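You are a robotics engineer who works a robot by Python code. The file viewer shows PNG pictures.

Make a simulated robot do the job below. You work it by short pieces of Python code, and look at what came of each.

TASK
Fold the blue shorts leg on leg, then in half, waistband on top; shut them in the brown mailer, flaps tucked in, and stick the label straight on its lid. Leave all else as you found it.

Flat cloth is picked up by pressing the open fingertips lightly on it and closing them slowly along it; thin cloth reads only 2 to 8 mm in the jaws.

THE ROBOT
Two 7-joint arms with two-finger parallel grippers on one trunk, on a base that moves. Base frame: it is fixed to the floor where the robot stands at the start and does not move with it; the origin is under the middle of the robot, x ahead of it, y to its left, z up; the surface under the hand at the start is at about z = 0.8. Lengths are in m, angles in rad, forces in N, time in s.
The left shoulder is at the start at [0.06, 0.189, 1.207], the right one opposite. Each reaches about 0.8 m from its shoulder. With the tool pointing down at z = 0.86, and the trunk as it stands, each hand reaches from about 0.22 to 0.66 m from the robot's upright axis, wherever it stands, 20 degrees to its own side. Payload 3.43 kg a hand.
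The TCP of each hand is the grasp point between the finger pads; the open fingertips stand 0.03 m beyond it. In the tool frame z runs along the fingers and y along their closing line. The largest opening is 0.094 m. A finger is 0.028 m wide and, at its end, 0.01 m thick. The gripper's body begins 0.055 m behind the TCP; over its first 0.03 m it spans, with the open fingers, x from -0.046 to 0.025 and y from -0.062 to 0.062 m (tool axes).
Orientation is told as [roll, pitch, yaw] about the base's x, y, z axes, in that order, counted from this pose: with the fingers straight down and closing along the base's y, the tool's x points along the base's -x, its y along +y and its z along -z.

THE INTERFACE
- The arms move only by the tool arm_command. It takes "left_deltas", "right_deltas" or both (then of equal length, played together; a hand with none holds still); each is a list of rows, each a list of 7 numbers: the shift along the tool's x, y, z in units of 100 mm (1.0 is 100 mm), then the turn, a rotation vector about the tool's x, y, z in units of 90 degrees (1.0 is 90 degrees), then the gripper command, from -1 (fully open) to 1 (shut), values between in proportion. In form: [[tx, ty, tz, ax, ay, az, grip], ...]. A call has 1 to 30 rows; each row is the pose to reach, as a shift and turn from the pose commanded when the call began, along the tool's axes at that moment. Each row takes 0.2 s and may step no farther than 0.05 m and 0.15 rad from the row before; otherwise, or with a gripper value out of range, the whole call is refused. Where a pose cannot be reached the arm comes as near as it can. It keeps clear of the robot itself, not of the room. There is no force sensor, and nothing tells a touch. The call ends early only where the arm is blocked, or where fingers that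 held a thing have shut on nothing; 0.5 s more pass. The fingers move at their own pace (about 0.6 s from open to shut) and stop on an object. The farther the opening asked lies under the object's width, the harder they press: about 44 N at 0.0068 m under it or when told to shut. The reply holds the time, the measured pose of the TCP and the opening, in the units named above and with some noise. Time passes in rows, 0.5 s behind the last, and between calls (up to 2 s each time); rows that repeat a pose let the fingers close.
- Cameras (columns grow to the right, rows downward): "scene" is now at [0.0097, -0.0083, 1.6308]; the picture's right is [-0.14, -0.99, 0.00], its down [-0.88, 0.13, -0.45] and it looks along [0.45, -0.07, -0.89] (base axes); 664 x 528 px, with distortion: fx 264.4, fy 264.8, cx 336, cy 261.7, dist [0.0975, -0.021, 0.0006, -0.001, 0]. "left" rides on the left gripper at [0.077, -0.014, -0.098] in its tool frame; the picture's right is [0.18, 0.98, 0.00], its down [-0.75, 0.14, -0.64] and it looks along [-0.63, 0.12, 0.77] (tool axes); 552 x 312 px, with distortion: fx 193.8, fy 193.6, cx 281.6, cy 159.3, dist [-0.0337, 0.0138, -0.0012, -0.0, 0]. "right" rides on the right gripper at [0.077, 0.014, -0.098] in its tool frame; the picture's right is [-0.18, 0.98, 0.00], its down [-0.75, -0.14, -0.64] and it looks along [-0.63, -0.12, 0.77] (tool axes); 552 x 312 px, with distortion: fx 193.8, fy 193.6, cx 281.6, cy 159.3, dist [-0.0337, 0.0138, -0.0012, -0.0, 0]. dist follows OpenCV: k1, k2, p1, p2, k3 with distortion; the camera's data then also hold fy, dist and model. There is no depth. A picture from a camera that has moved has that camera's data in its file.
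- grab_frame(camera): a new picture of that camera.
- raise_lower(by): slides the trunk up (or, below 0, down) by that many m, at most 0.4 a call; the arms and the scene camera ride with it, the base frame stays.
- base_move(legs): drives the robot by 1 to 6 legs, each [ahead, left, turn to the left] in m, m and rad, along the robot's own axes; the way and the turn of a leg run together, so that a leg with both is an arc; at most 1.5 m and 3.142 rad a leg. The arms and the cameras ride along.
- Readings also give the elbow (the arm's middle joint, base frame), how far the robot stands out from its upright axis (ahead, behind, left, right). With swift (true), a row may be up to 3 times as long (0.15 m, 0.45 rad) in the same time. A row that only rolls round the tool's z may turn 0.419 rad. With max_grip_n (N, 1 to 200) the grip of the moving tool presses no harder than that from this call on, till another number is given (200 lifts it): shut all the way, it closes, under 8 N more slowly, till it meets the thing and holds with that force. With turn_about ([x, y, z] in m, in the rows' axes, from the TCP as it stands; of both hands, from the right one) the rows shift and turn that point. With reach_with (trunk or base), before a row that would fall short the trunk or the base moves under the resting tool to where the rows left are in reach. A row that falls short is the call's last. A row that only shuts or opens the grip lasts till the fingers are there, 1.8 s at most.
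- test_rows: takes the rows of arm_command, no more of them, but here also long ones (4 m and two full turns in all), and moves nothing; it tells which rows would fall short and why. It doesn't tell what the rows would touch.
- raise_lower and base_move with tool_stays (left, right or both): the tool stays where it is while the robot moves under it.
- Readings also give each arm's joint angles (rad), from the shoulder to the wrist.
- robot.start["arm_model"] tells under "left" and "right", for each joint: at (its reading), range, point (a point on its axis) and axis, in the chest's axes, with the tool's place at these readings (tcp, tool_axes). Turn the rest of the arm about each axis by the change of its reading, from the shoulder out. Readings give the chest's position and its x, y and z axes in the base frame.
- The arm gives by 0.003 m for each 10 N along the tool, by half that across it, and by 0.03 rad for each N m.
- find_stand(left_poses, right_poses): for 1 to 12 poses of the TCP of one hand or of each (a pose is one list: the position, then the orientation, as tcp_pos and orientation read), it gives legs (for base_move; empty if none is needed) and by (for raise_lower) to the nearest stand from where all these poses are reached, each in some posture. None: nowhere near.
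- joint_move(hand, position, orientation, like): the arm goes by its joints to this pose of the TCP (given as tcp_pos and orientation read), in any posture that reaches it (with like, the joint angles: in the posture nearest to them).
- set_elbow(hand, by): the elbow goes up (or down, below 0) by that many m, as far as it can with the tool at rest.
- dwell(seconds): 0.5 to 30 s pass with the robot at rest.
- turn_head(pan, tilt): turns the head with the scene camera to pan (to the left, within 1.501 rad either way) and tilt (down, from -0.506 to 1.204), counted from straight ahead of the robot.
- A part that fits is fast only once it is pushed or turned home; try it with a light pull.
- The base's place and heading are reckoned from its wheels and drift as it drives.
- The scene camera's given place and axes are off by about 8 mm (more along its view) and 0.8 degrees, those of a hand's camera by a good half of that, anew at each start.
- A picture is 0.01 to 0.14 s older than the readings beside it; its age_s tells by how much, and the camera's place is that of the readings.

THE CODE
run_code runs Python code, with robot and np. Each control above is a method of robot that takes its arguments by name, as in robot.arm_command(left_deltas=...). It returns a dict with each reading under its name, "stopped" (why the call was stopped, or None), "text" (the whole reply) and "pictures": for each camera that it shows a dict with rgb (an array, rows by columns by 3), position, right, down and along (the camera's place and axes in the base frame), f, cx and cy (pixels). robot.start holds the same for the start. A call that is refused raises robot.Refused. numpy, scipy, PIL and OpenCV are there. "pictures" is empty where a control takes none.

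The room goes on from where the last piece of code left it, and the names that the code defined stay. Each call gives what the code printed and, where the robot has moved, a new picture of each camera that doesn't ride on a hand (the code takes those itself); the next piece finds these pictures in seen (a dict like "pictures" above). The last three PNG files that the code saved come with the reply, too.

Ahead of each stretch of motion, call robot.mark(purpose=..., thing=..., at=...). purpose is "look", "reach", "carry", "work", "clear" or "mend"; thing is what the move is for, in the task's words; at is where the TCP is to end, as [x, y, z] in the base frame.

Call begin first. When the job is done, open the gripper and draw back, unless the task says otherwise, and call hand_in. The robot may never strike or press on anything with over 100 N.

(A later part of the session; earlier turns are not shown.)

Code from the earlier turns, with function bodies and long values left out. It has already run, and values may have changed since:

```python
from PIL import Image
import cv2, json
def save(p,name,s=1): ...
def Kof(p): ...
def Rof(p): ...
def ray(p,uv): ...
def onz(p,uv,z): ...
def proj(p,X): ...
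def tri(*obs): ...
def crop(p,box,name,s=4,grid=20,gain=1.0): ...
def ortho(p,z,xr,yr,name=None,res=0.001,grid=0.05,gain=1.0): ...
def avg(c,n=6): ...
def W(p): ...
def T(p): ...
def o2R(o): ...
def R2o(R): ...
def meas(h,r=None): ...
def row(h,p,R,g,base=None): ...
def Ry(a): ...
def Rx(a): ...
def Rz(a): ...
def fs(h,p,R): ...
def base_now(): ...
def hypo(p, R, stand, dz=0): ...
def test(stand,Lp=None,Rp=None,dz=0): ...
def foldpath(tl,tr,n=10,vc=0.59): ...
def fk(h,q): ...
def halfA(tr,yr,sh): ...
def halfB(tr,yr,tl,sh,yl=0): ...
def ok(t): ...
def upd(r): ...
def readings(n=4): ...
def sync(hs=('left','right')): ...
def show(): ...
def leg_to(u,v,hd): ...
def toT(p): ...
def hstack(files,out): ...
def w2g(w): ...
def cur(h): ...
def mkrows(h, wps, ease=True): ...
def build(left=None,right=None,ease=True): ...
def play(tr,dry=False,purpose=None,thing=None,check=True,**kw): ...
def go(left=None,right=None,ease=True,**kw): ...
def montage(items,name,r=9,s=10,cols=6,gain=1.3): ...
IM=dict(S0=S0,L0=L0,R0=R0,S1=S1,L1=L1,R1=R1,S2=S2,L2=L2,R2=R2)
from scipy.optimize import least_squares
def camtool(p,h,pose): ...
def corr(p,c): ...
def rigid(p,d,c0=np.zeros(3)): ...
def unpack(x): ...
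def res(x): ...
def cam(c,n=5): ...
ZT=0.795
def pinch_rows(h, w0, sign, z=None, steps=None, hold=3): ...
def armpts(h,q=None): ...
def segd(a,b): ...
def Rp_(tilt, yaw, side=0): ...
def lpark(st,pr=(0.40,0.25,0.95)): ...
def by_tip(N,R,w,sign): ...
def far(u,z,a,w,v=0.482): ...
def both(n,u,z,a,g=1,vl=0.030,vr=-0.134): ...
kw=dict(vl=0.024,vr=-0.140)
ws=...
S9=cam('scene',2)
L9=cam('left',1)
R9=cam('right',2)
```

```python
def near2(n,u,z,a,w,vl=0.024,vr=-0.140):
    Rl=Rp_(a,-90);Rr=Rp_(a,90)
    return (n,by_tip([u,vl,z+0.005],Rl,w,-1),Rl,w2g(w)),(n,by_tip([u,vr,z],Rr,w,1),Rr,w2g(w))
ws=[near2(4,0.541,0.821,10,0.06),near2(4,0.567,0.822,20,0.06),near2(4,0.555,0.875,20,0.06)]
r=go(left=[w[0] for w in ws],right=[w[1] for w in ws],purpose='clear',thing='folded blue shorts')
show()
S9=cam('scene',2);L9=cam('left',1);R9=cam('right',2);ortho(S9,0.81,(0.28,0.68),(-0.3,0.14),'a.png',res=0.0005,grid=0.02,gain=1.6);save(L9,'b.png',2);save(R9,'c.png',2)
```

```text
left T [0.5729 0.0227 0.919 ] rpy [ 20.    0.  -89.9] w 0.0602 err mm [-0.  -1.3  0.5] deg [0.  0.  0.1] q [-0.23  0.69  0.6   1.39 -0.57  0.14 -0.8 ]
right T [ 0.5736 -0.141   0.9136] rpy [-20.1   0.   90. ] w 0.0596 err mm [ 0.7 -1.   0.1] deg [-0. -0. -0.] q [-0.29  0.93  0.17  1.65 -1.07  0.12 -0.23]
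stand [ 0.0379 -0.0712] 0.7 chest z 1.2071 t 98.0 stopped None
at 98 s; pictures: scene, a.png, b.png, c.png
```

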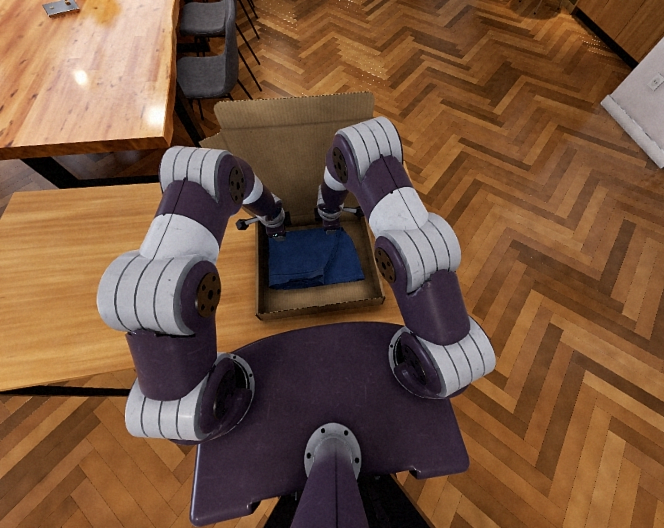

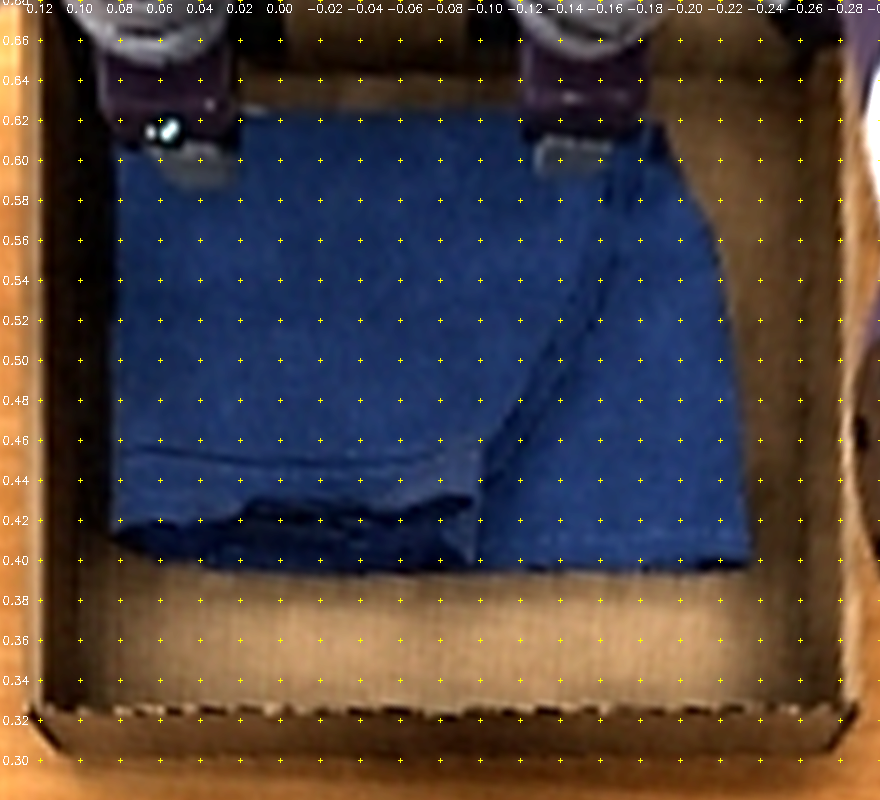

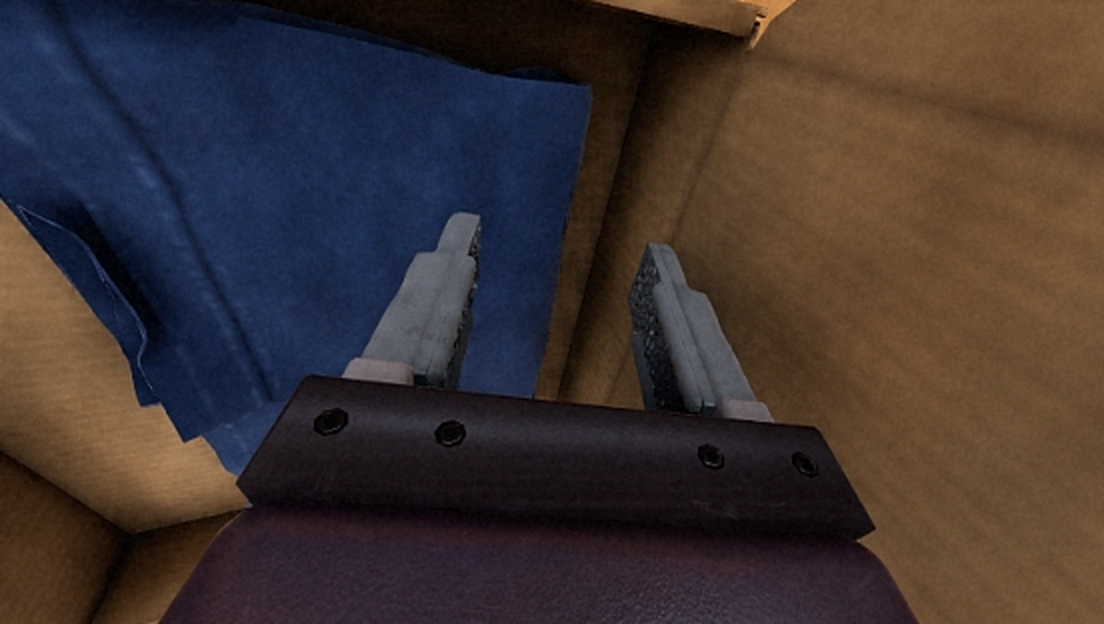

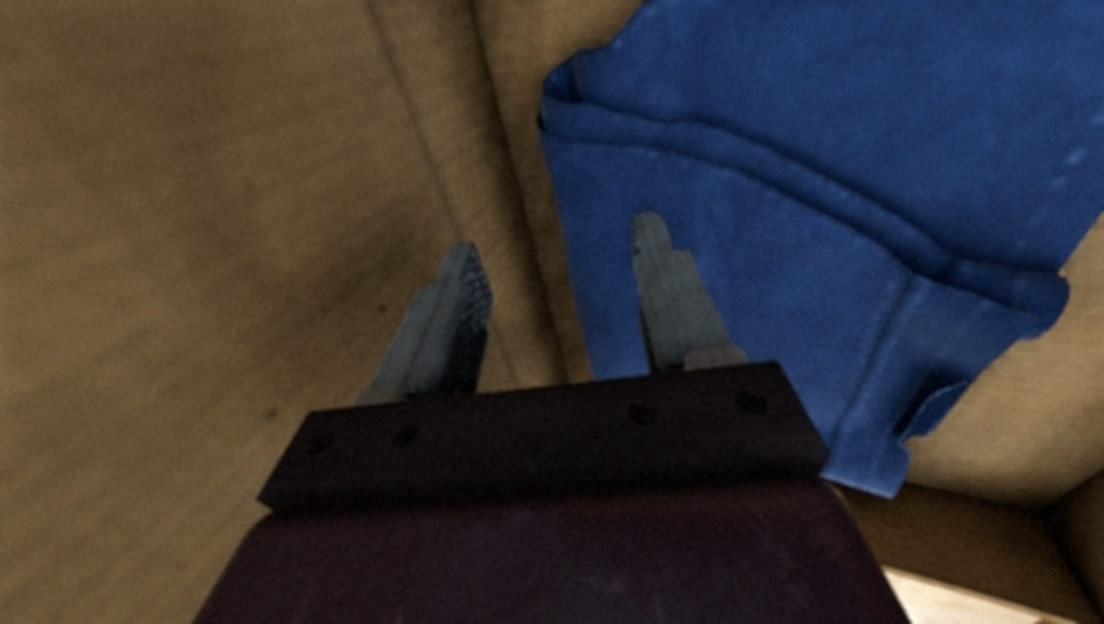

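```python
HG=np.array([0.648,0,0.862]);LL=0.335;VL=0.101;VR=-0.265
def an(th):
    t=np.radians(th); return np.array([-np.cos(t),0,np.sin(t)]),np.array([-np.sin(t),0,-np.cos(t)])
EV=np.array([0,1.,0])
def frameR(z,x):
    z=z/np.linalg.norm(z); x=x-z*(x@z); x/=np.linalg.norm(x); return np.array([x,np.cross(z,x),z]).T
def side_pose(h,th,ph,beta=15,r=0.312,w=0.036,tht=None,pht=None):
    s=1 if h=='left' else -1
    a,n=an(th); f=np.cos(np.radians(ph))*s*EV+np.sin(np.radians(ph))*n
    p=HG+EV*(VL if s>0 else VR)+r*a+w*f
    if tht is not None or pht is not None:
        a,n=an(th if tht is None else tht); q=np.radians(ph if pht is None else pht); f=np.cos(q)*s*EV+np.sin(q)*n
    b=np.radians(beta)
    return p,frameR(-(np.cos(b)*a+np.sin(b)*f),f)
def front_pose(th,ps,v,beta=0,w=0.058,pt=None):
    a,n=an(th); f=np.cos(np.radians(ps))*a+np.sin(np.radians(ps))*n
    p=HG+EV*v+LL*a+w*f
    if pt is not None: f=an(pt)[0]
    b=np.radians(beta)
    return p,frameR(-(np.cos(b)*f-np.sin(b)*EV),-EV)
for ub,dz in [(-0.05,0.15),(-0.05,0.2),(-0.02,0.17),(-0.08,0.2)]:
    st=(ub,-0.078,0)
    for v,be in [(-0.20,5),(-0.20,8),(-0.16,12)]:
        Rp=[(np.array([0.48,-0.15,1.2]),Rp_(30,90)),front_pose(92,0,v,be,0.11,55),front_pose(92,0,v,be,pt=55)]+[front_pose(t,p,v,be) for t,p in [(80,25),(85,45),(88,60),(90,75),(92,90),(92,110),(92,130)]]
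        print(ub,dz,'front',v,be,ok(test(st,None,Rp,dz)))
    seq=lambda h:[(np.array([0.48,0.1 if h=='left' else -0.26,1.25]),side_pose(h,60,0)[1]),side_pose(h,92,0,r=0.37,tht=60),side_pose(h,92,0,tht=60)]+[side_pose(h,t,p) for t,p in [(62,0),(62,30),(62,60),(62,97),(50,97),(40,97),(30,97),(22,97)]]
    print(ub,dz,'side',test(st,seq('left'),seq('right'),dz)[:300])
```

```text
-0.05 0.15 front -0.2 5 ok
-0.05 0.15 front -0.2 8 right hand would fall short: row 6, 7, 8, 9, 10 (row 6: joint 3, 7 at its end (1 is at the shoulder); short by 0.006 m and 0.105 rad)
-0.05 0.15 front -0.16 12 right hand would fall short: row 6, 7, 8, 9, 10 (row 6: joint 3, 7 at its end (1 is at the shoulder); short by 0.006 m and 0.105 rad)
-0.05 0.15 side every row is in reach
-0.05 0.2 front -0.2 5 ok
-0.05 0.2 front -0.2 8 right hand would fall short: row 6, 7, 8, 9, 10 (row 6: joint 3, 7 at its end (1 is at the shoulder); short by 0.01 m and 0.157 rad)
-0.05 0.2 front -0.16 12 right hand would fall short: row 6, 7, 8, 9, 10 (row 6: joint 3, 7 at its end (1 is at the shoulder); short by 0.01 m and 0.157 rad)
-0.05 0.2 side every row is in reach
-0.02 0.17 front -0.2 5 ok
-0.02 0.17 front -0.2 8 right hand would fall short: row 6, 7, 8, 9, 10 (row 6: joint 3, 7 at its end (1 is at the shoulder); short by 0.012 m and 0.192 rad)
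-0.02 0.17 front -0.16 12 right hand would fall short: row 6, 7, 8, 9, 10 (row 6: joint 3, 7 at its end (1 is at the shoulder); short by 0.012 m and 0.192 rad)
-0.02 0.17 side every row is in reach
-0.08 0.2 front -0.2 5 right hand would fall short: row 10 (row 10: the arm would meet the robot's body; short by 0.004 m and 0.07 rad)
-0.08 0.2 front -0.2 8 right hand would fall short: row 6, 7, 8, 9, 10 (row 6: joint 3, 7 at its end (1 is at the shoulder); short by 0.005 m and 0.087 rad)
-0.08 0.2 front -0.16 12 right hand would fall short: row 6, 7, 8, 9, 10 (row 6: joint 3, 4, 7 at its end (1 is at the shoulder); short by 0.005 m and 0.07 rad)
-0.08 0.2 side every row is in reach
at 98 s; pictures: scene
```

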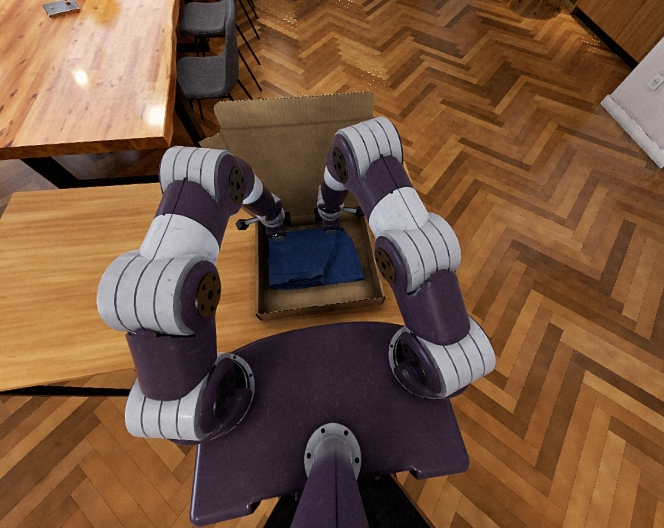

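```python
robot.mark(purpose='clear',thing='brown mailer',at=list(map(float,W([0.49,-0.15,1.085]))))
r=upd(robot.base_move(legs=[leg_to(-0.045,-0.08,0.3)]))
r=upd(robot.raise_lower(by=0.17))
sync();show()
S10=cam('scene',8);L10=cam('left',5);R10=cam('right',8);crop(S10,(200,90,420,340),'a.png',5,gain=1.4,grid=10);save(L10,'b.png',2);save(R10,'c.png',2)
```

```text
left T [0.4911 0.0107 1.0884] rpy [ 19.9   0.  -90.3] w 0.0602 err mm [0. 0. 0.] deg [0. 0. 0.] q [-0.23  0.7   0.59  1.4  -0.56  0.14 -0.8 ]
right T [ 0.4906 -0.1527  1.0834] rpy [-20.1   0.   89.6] w 0.0596 err mm [0. 0. 0.] deg [0. 0. 0.] q [-0.29  0.94  0.14  1.67 -1.07  0.12 -0.23]
stand [-0.0481 -0.0865] -0.1 chest z 1.3746 t 102.3 stopped None
at 102 s; pictures: scene, a.png, b.png, c.png
```

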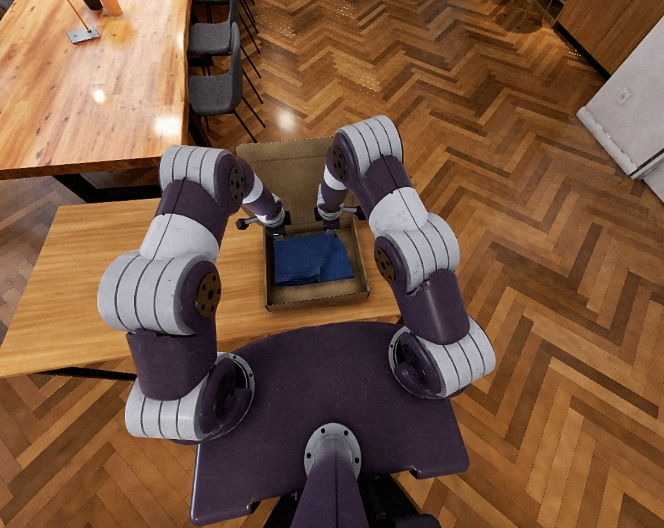

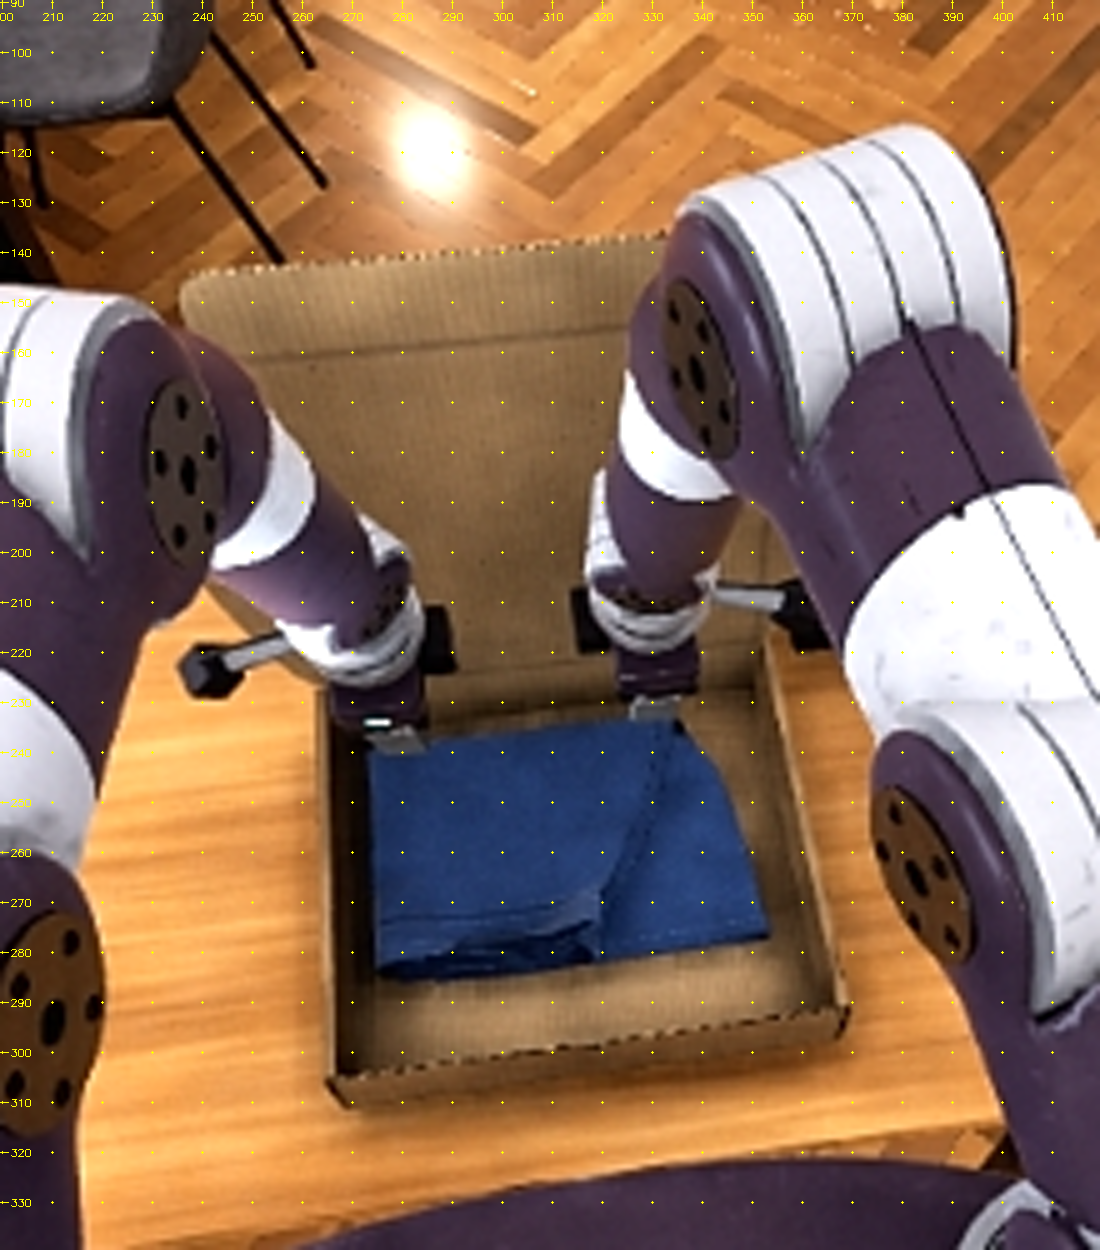

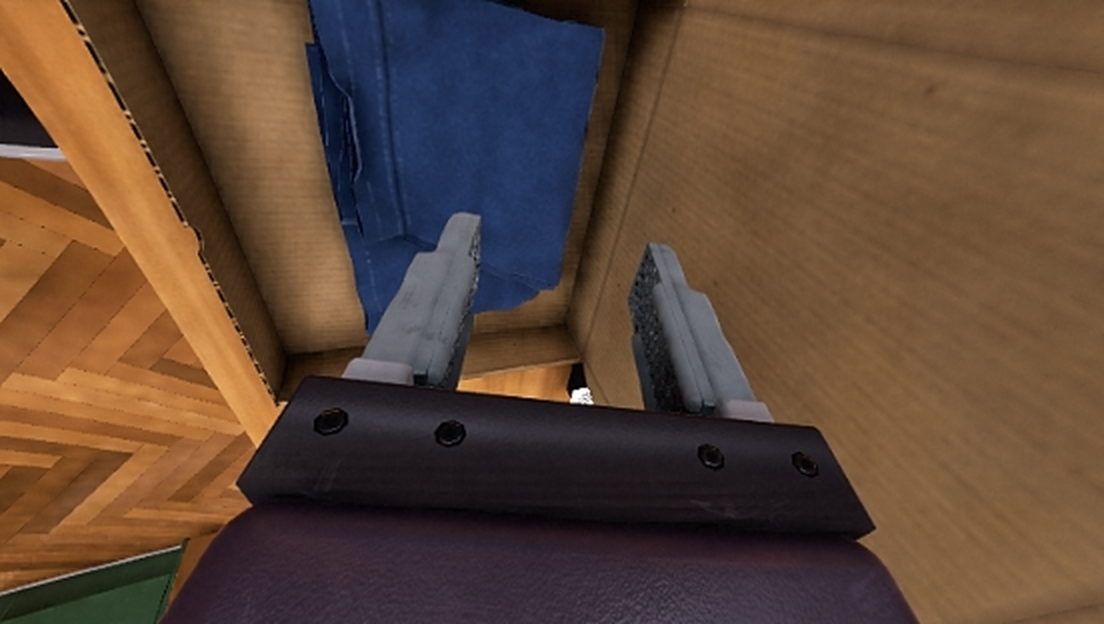

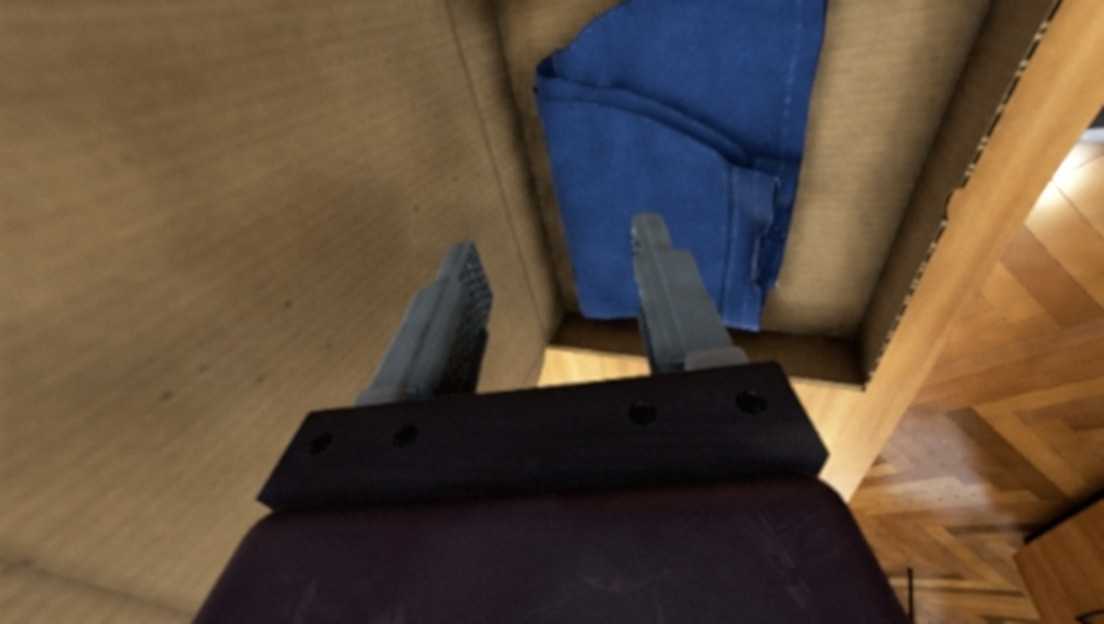

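```python
pF,RF=front_pose(92,0,-0.205,5,pt=55)
g=w2g(0.06)
r=go(right=[(6,[0.52,-0.19,1.25],Rz(3)@Rp_(30,90),g),(5,[0.605,-0.208,1.325],RF,g)],
     left=[(11,[0.53,0.145,1.27],side_pose('left',60,0)[1],g)],purpose='reach',thing='brown mailer (front flap)')
show()
S11=cam('scene',8);L11=cam('left',5);R11=cam('right',8);crop(S11,(200,110,420,340),'a.png',5,gain=1.4,grid=10);save(L11,'b.png',2);save(R11,'c.png',2)
```

```text
left T [0.5296 0.1457 1.2701] rpy [ 31.  -12.8 -97.6] w 0.0602 err mm [-0.4  0.7  0.1] deg [ 0.1 -0.2  0.1] q [ 0.22  0.33  0.58  1.39  0.8   0.52 -2.51]
right T [ 0.6038 -0.2081  1.3257] rpy [-35.   -4.1  93. ] w 0.0596 err mm [-1.2 -0.1  0.7] deg [0.1 0.1 0.2] q [-0.09  0.8  -0.27  1.6   0.09  0.4  -1.58]
stand [-0.0481 -0.0865] -0.1 chest z 1.3769 t 105.8 stopped None
at 106 s; pictures: scene, a.png, b.png, c.png
```

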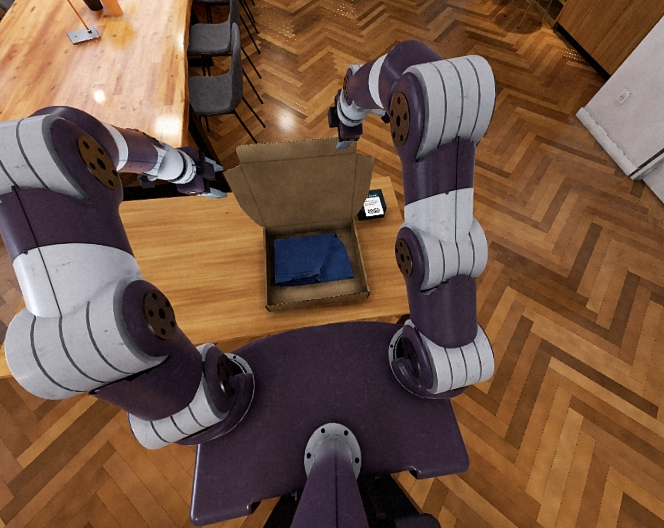

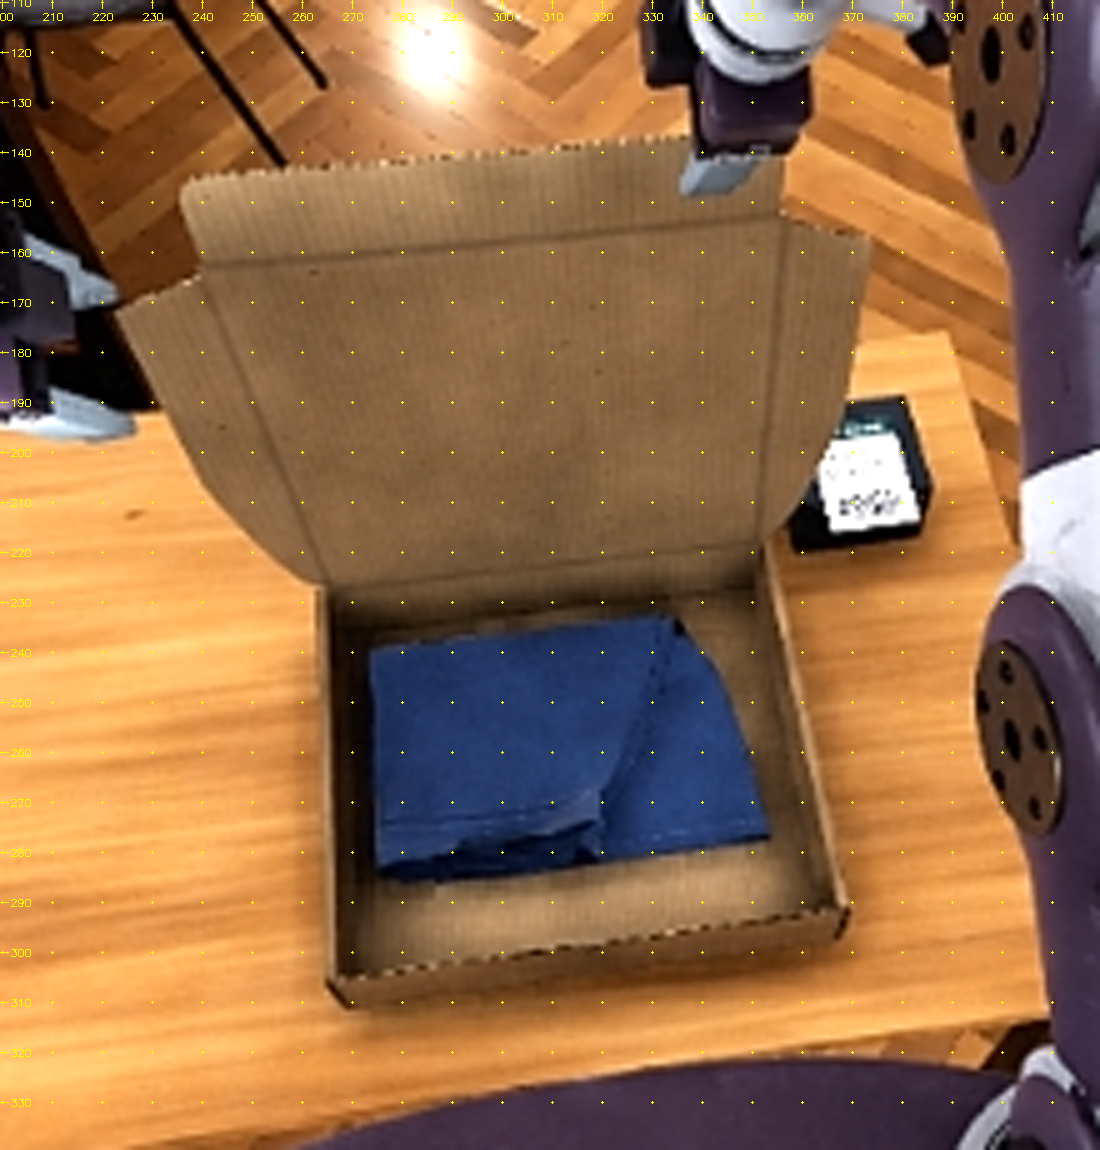

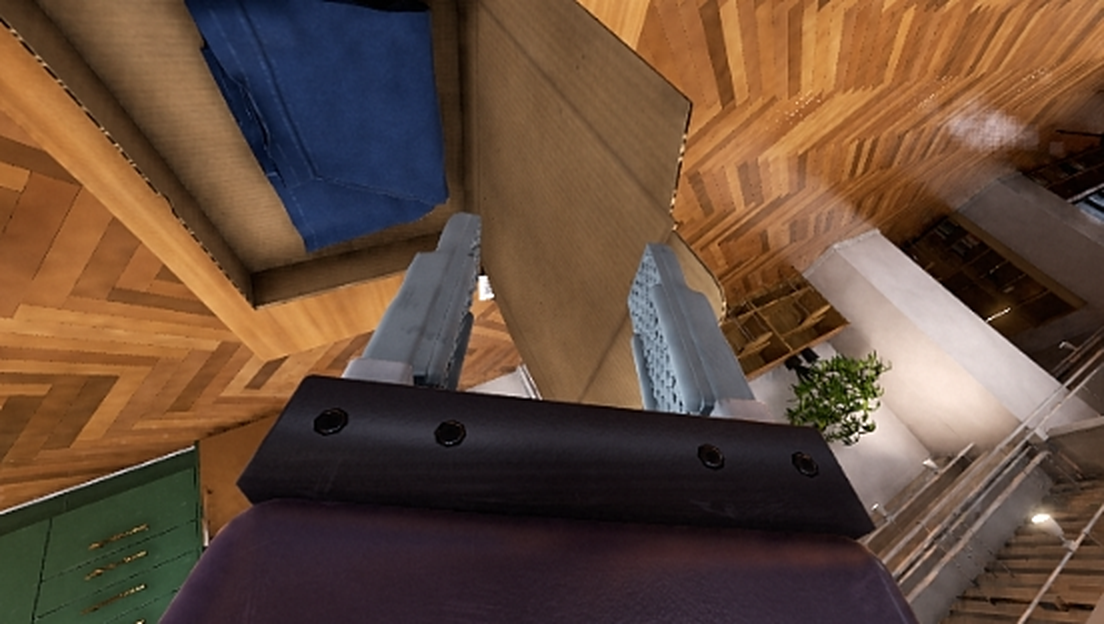

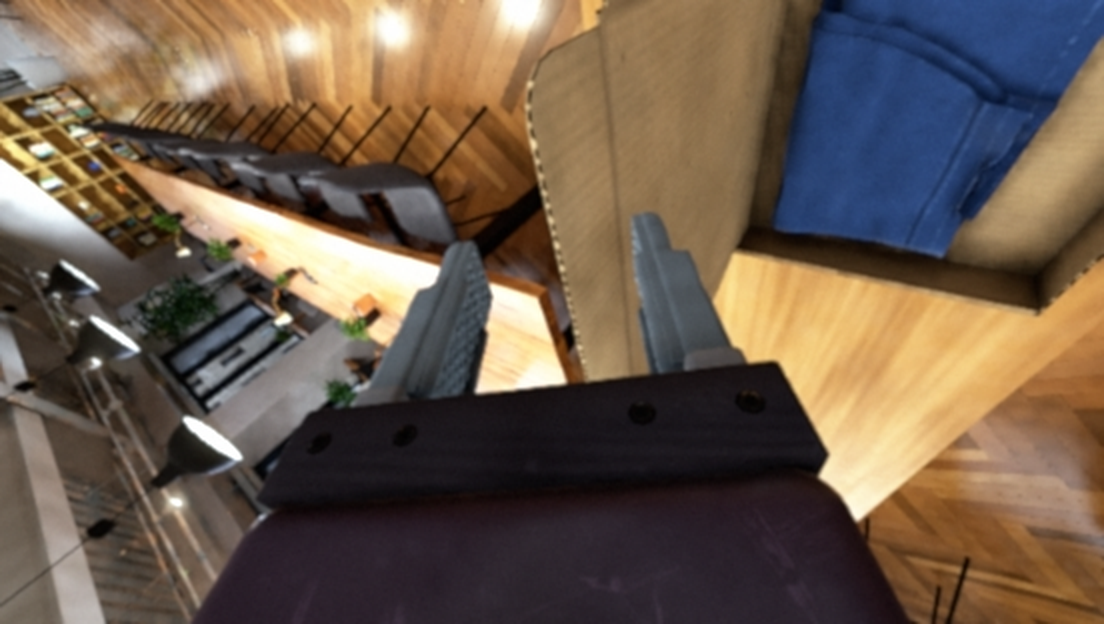

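```python
BO={
'FLtop':dict(S11=(265,306.3),R11=(519,157),R10=(432,195),S10=(265,306.3)),
'FRtop':dict(S11=(370,291),L11=(126,154)),
'BLtop':dict(S11=(262.5,226.5),R11=(368,126),R10=(273,173)),
'BRtop':dict(S11=(354.5,218),L10=(291,181)),
'Ltip':dict(S11=(222.7,172),L11=(346,51)),
'Rtip':dict(S11=(373.5,157),L11=(259,184)),
'lidFL':dict(S11=(240,163),L11=(336,116)),
'lidFR':dict(S11=(356,152.5),R11=(300,13)),
}
IM.update(S10=S10,L10=L10,R10=R10,S11=S11,L11=L11,R11=R11)
montage([(k+' '+n,IM[n],uv) for k,d in BO.items() for n,uv in d.items()],'a.png',r=10,s=9,gain=1.4)
crop(L11,(220,0,380,210),'b.png',5,gain=1.5)
crop(R11,(240,0,400,200),'c.png',5,gain=1.3)
```

```text
at 106 s; pictures: a.png, b.png, c.png
```

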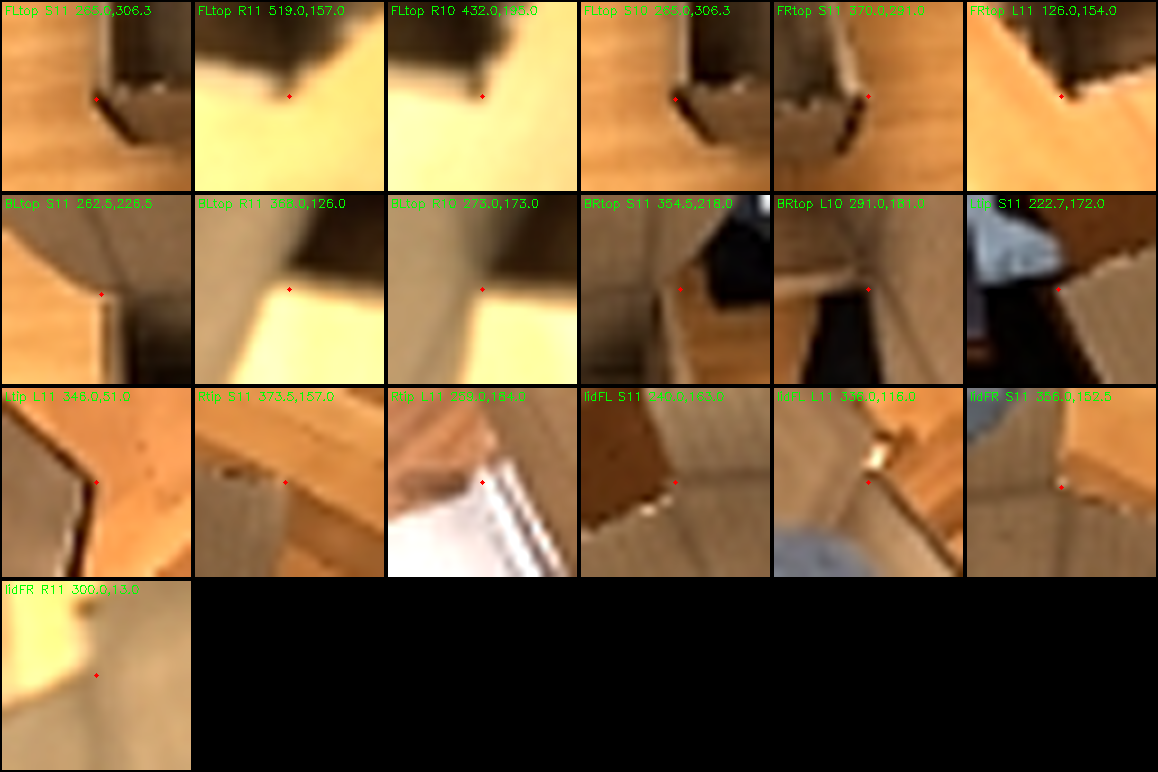

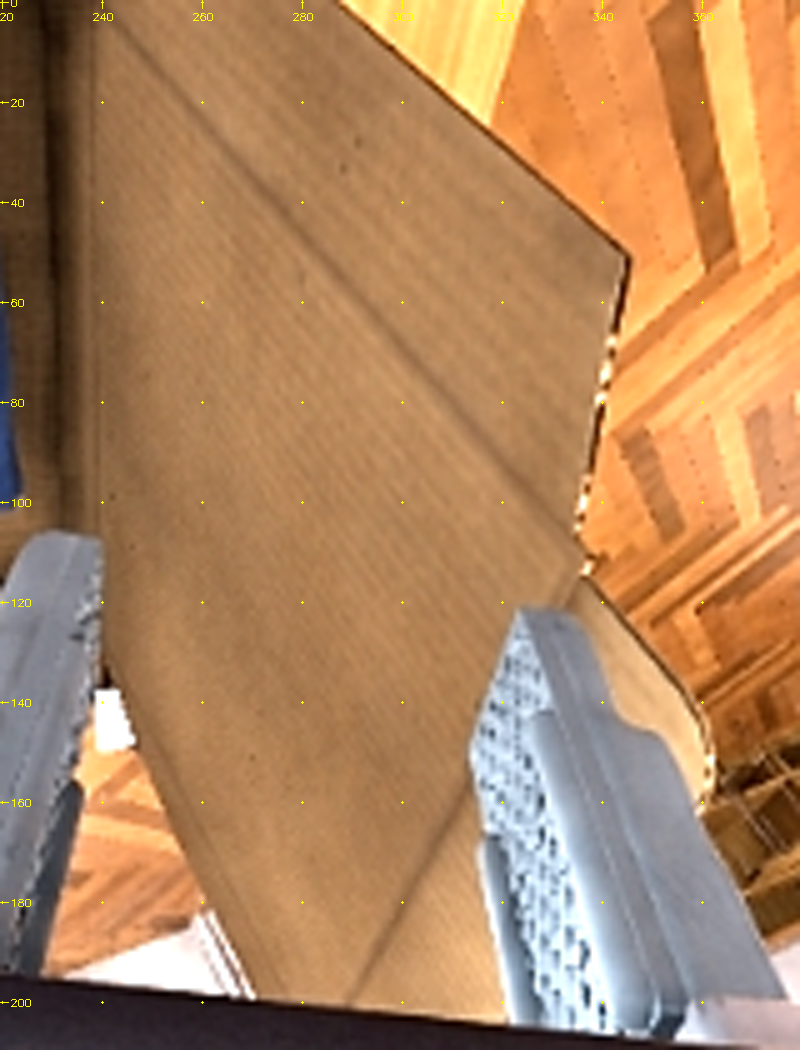

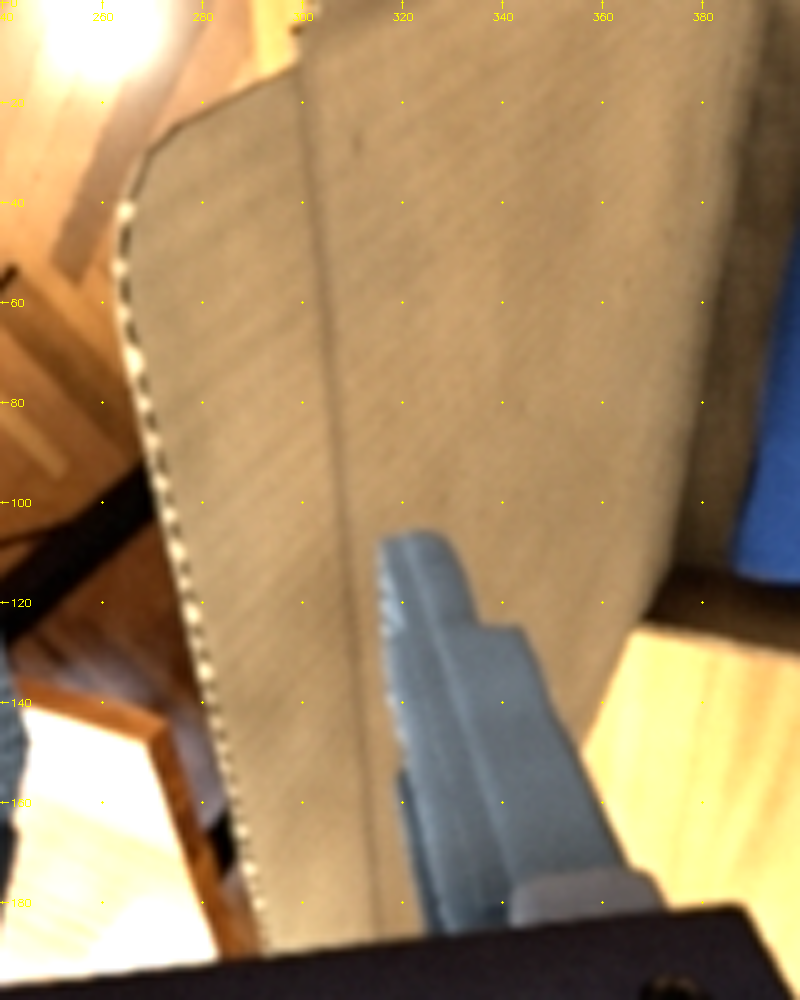

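```python
PN=['u0','v0','yaw','W','D','zt','LL','th','ci','wf','phL','phR','rt','fi','wt','ps','ut']
P0_=dict(u0=0.309,v0=-0.082,yaw=0,W=0.39,D=0.338,zt=0.863,LL=0.335,th=92,ci=0.012,wf=0.058,phL=0,phR=0,rt=0.315,fi=0.02,wt=0.065,ps=0,ut=0)
def boxpts(q):
    c=np.array([q['u0'],q['v0'],0]);R=Rz(q['yaw']);h=q['W']/2;zt=q['zt'];a,n=an(q['th'])
    H=np.array([q['D'],0,zt]); ff=np.cos(np.radians(q['ps']))*a+np.sin(np.radians(q['ps']))*n
    o={}
    for s,k in [(1,'L'),(-1,'R')]:
        ph=np.radians(q['ph'+k]); f=np.cos(ph)*s*EV+np.sin(ph)*n
        o['F%stop'%k]=[0,s*h,zt];o['F%sbot'%k]=[0,s*h,ZT];o['B%stop'%k]=[q['D'],s*h,zt]
        o['h'+k]=H+s*EV*(h-q['ci']); o['c'+k]=o['h'+k]+q['LL']*a
        o[k+'tip']=o['h'+k]+q['rt']*a+q['wf']*f; o[k+'mid']=o['h'+k]+0.12*a+q['wf']*f
        o['lidF'+k]=H+s*EV*(h-q['fi'])+q['LL']*a; o['ft'+k]=o['lidF'+k]+q['wt']*ff
    return {k:c+R@np.array(v,float) for k,v in o.items()}
EDG=[('FLtop','FRtop'),('FLtop','BLtop'),('FRtop','BRtop'),('FLtop','FLbot'),('FRtop','FRbot'),('FLbot','FRbot'),('hL','hR'),('hL','cL'),('hR','cR'),('cL','cR'),('cL','Ltip'),('cR','Rtip'),('Ltip','Lmid'),('Rtip','Rmid'),('lidFL','ftL'),('lidFR','ftR'),('ftL','ftR')]
def draw(p,q,name,s=2,box=None,gain=1.3):
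    im=cv2.resize(np.clip(p['rgb']*float(gain),0,255).astype(np.uint8),None,fx=s,fy=s,interpolation=cv2.INTER_CUBIC).copy(); o=boxpts(q)
    for a,b in EDG:
        X=np.linspace(o[a],o[b],40); Xc=(X-p['position'])@Rof(p).T
        okk=(Xc[:,2]>0.01)&((Xc[:,0]**2+Xc[:,1]**2)<3.0*Xc[:,2]**2)
        if okk.sum()>1:
            for uv in proj(p,X[okk]): cv2.circle(im,(int((uv[0]+.5)*s),int((uv[1]+.5)*s)),1,(0,255,0),-1)
    if box: im=im[box[1]*s:box[3]*s,box[0]*s:box[2]*s]
    Image.fromarray(im).save(name)
def lres(p,uv,A,B):
    d=ray(p,uv); nn=np.cross(A-p['position'],B-p['position']); nn/=np.linalg.norm(nn); return d@nn*p['f']
def fitbox(q0,free,pts,lines,prior={},camfree=(),verbose=True):
    keys=list(camfree)
    def f(x):
        q=dict(q0); q.update(zip(free,x[:len(free)])); o=boxpts(q); r=[]
        cams=dict(IM)
        for i,k in enumerate(keys):
            e=x[len(free)+6*i:len(free)+6*i+6]; cams[k]=corr(IM[k],e); r+=list(e/[0.002,0.002,0.002,0.004,0.004,0.004])
        for k,n,uv in pts: r+=list((proj(cams[n],o[k])[0]-uv)/0.7)
        for a,b,n,uvs in lines:
            for uv in uvs: r.append(lres(cams[n],uv,o[a],o[b])/0.7)
        for k,(m,s) in prior.items(): r.append((q[k]-m)/s)
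        return np.array(r)
    x0=np.r_[[q0[k] for k in free],np.zeros(6*len(keys))]
    sc=np.r_[[1.0 if k in('yaw','th','phL','phR','ps') else 0.003 for k in free],np.full(6*len(keys),0.003)]
    s=least_squares(f,x0,x_scale=sc,loss='soft_l1',f_scale=2)
    q=dict(q0);q.update(zip(free,s.x[:len(free)]))
    if verbose: print({k:round(float(q[k]),4) for k in free},'cost',round(s.cost,1),len(s.fun)); print(s.fun[6*len(keys):].round(1))
    return q
pts=[('FLtop','S11',(264.5,306.3)),('FLtop','R11',(518.5,157.3)),('FLtop','R10',(431.5,195.3)),('FRtop','S11',(370,291)),('FRtop','L11',(127,154.8)),
('BLtop','S11',(262.5,226.5)),('BRtop','S11',(354,218)),('Ltip','S11',(222.7,172)),('Ltip','L11',(345,51)),('Rtip','S11',(373.8,157)),('lidFL','S11',(240,163)),('lidFL','L11',(336.3,115)),('lidFR','S11',(356,152.5)),('lidFR','R11',(299.5,12.5)),
('FLbot','S11',(268.7,311)),('FRbot','S11',(367,297.5))]
lines=[('ftL','ftR','R11',[(264.5,62),(278,121),(292,188)]),('ftL','ftR','S11',[(260,142.8),(330,137)]),('cL','cR','R11',[(303,50),(308.5,106),(315,185)]),('cL','cR','L11',[(290,199),(310,164)]),('cL','cR','S11',[(270,160.5),(330,155.3)]),
('hL','cL','L11',[(245,6),(290,57),(325,98)]),('hL','cL','S11',[(247,180),(260,215)]),('hR','cR','S11',[(355,170),(352,205)]),('Ltip','Lmid','L11',[(288,1),(320,28.5)]),('hL','hR','S11',[(290,224.3),(330,220.3)]),('hL','hR','L11',[(238.5,20),(239,90)]),
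('FLtop','BLtop','R11',[(368,126)]),('FLtop','BLtop','R10',[(273,173)]),('FRtop','BRtop','L10',[(291,181)])]
BQ=fitbox(P0_,[k for k in PN if k!='ut'],pts,lines,prior={'phR':(0,15),'phL':(0,15)},camfree=['S11','L11','R11','L10','R10'])
draw(S11,BQ,'a.png',5,(200,110,420,340));draw(L11,BQ,'b.png');draw(R11,BQ,'c.png')
```

```text
{'u0': 0.307, 'v0': -0.0839, 'yaw': -0.1824, 'W': 0.389, 'D': 0.3451, 'zt': 0.8651, 'LL': 0.3456, 'th': 89.1341, 'ci': 0.0127, 'wf': 0.0586, 'phL': -1.9649, 'phR': -3.48, 'rt': 0.3159, 'fi': 0.017, 'wt': 0.0637, 'ps': 1.3308} cost 15.4 92
[ 0.1 -0.6 -0.3  0.6 -0.4 -0.9 -0.9  0.7 -0.4  0.4  0.7  1.8 -0.6 -0.4
 -0.2 -1.1 -0.1 -0.4  0.   0.   0.6 -0.7 -0.5 -0.3 -0.4 -0.4  0.1 -0.3
  0.1  0.8  0.5  0.5  0.4  0.4 -1.5 -0.   0.  -0.1  0.3 -0.5  1.2 -0.3
  0.3  0.5 -0.1 -0.4  0.2  0.9 -1.  -0.5  0.1  0.2  0.4 -0.8 -0.2  1.
  0.3  0.9  1.1  0.5 -0.2 -0.1]
at 106 s; pictures: a.png, b.png, c.png
```

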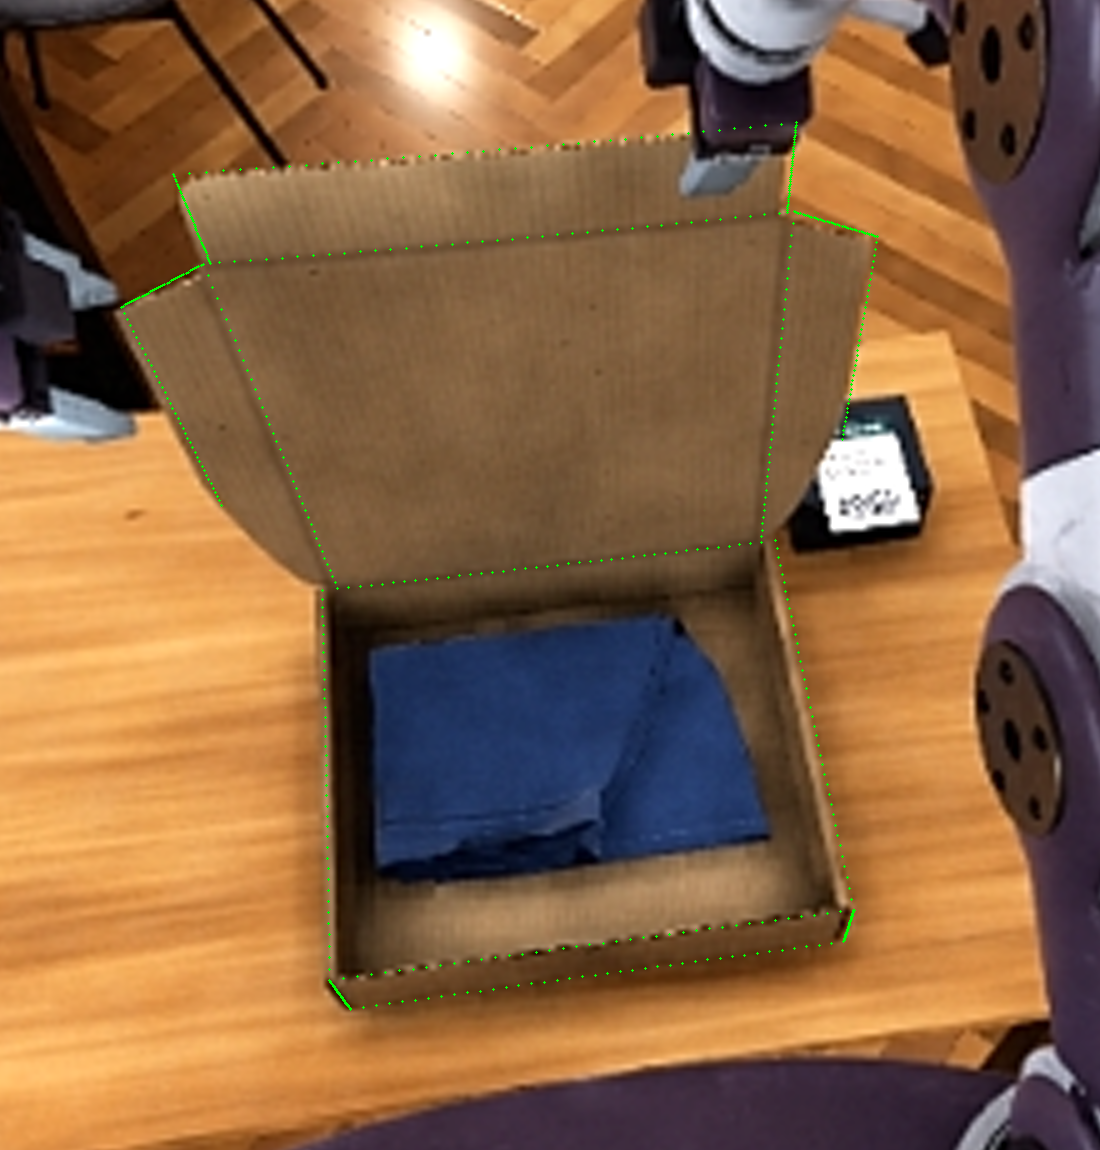

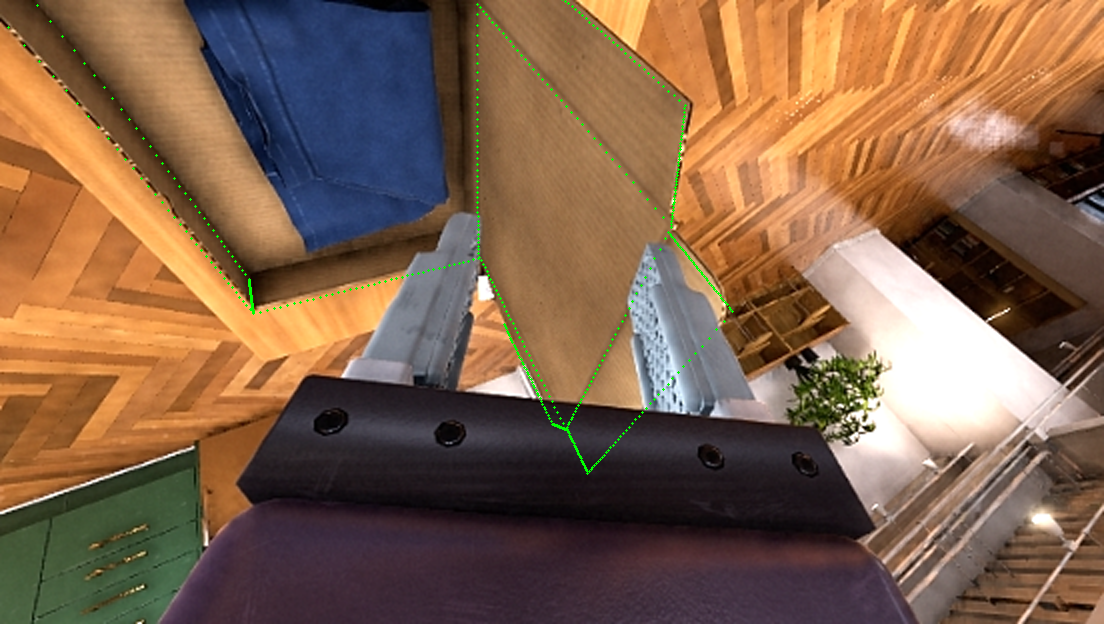

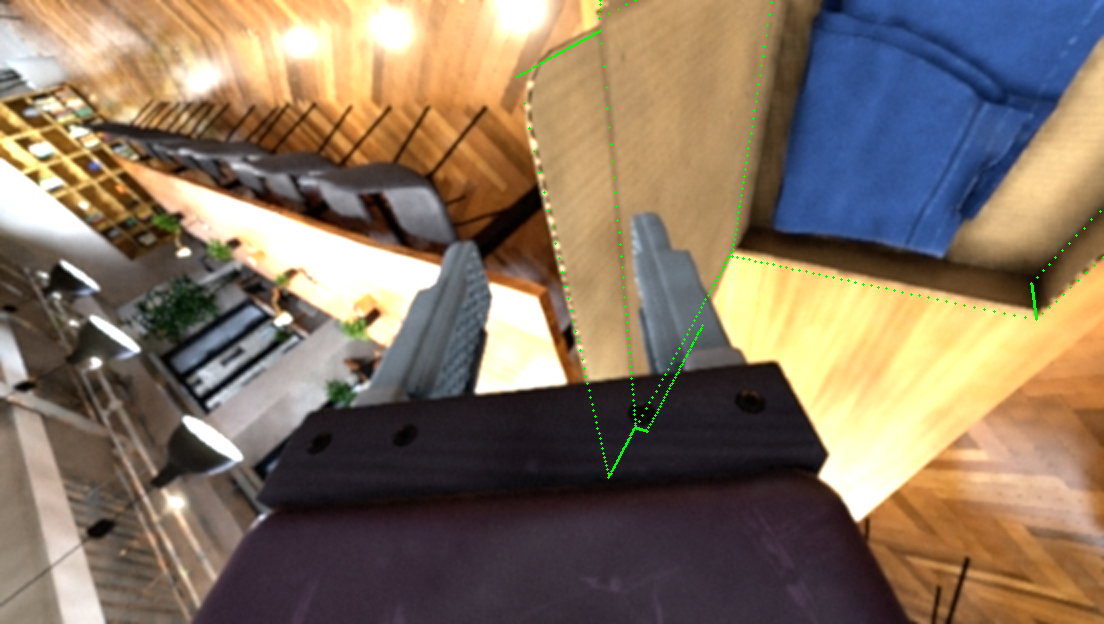

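```python
HG=np.array([0.652,0,0.866]);LL=0.3445;VL=0.098;VR=-0.266
vF=-0.208
def fp(th,ps,w=0.06,pt=None): return front_pose(th,ps,vF,5,w,pt)
def chain(*parts):
    return sum(parts,[])
seq=[(5,[0.644,vF,1.273],RF,w2g(0.06))]
seq+=[(2,*fp(89,12,0.061,55),w2g(0.04)),(2,*fp(89,25,0.06,55),w2g(0.018)),(1,*fp(89,34),1),(3,*fp(89,34),1)]
full=seq+[(2,*fp(89,p),1) for p in range(49,140,15)]
go(right=full,dry=True,ease=False)
r=go(right=seq,purpose='reach',thing='brown mailer (front flap)',max_grip_n=18)
show()
S12=cam('scene',3);L12=cam('left',2);R12=cam('right',4)
q=dict(BQ,ps=34);draw(S12,q,'a.png',5,(200,110,420,340));draw(L12,q,'b.png');draw(R12,q,'c.png')
```

```text
right rows 27 max step 0.013 ang 0.131
every row is in reach
left T [0.5287 0.1459 1.2705] rpy [ 31.1 -12.8 -97.6] w 0.0602 err mm [-1.3  0.9  0.5] deg [ 0.  -0.3  0.1] q [ 0.22  0.34  0.58  1.39  0.8   0.52 -2.51]
right T [ 0.6096 -0.2087  1.2647] rpy [-35.5  -4.1  92.9] w 0.0216 err mm [-2.  -0.7  5.1] deg [-0.2 -0.4  0. ] q [-0.09  0.88 -0.21  1.6   0.13  0.25 -1.62]
stand [-0.0481 -0.0865] -0.1 chest z 1.3768 t 108.9 stopped None
at 109 s; pictures: scene, a.png, b.png, c.png
```

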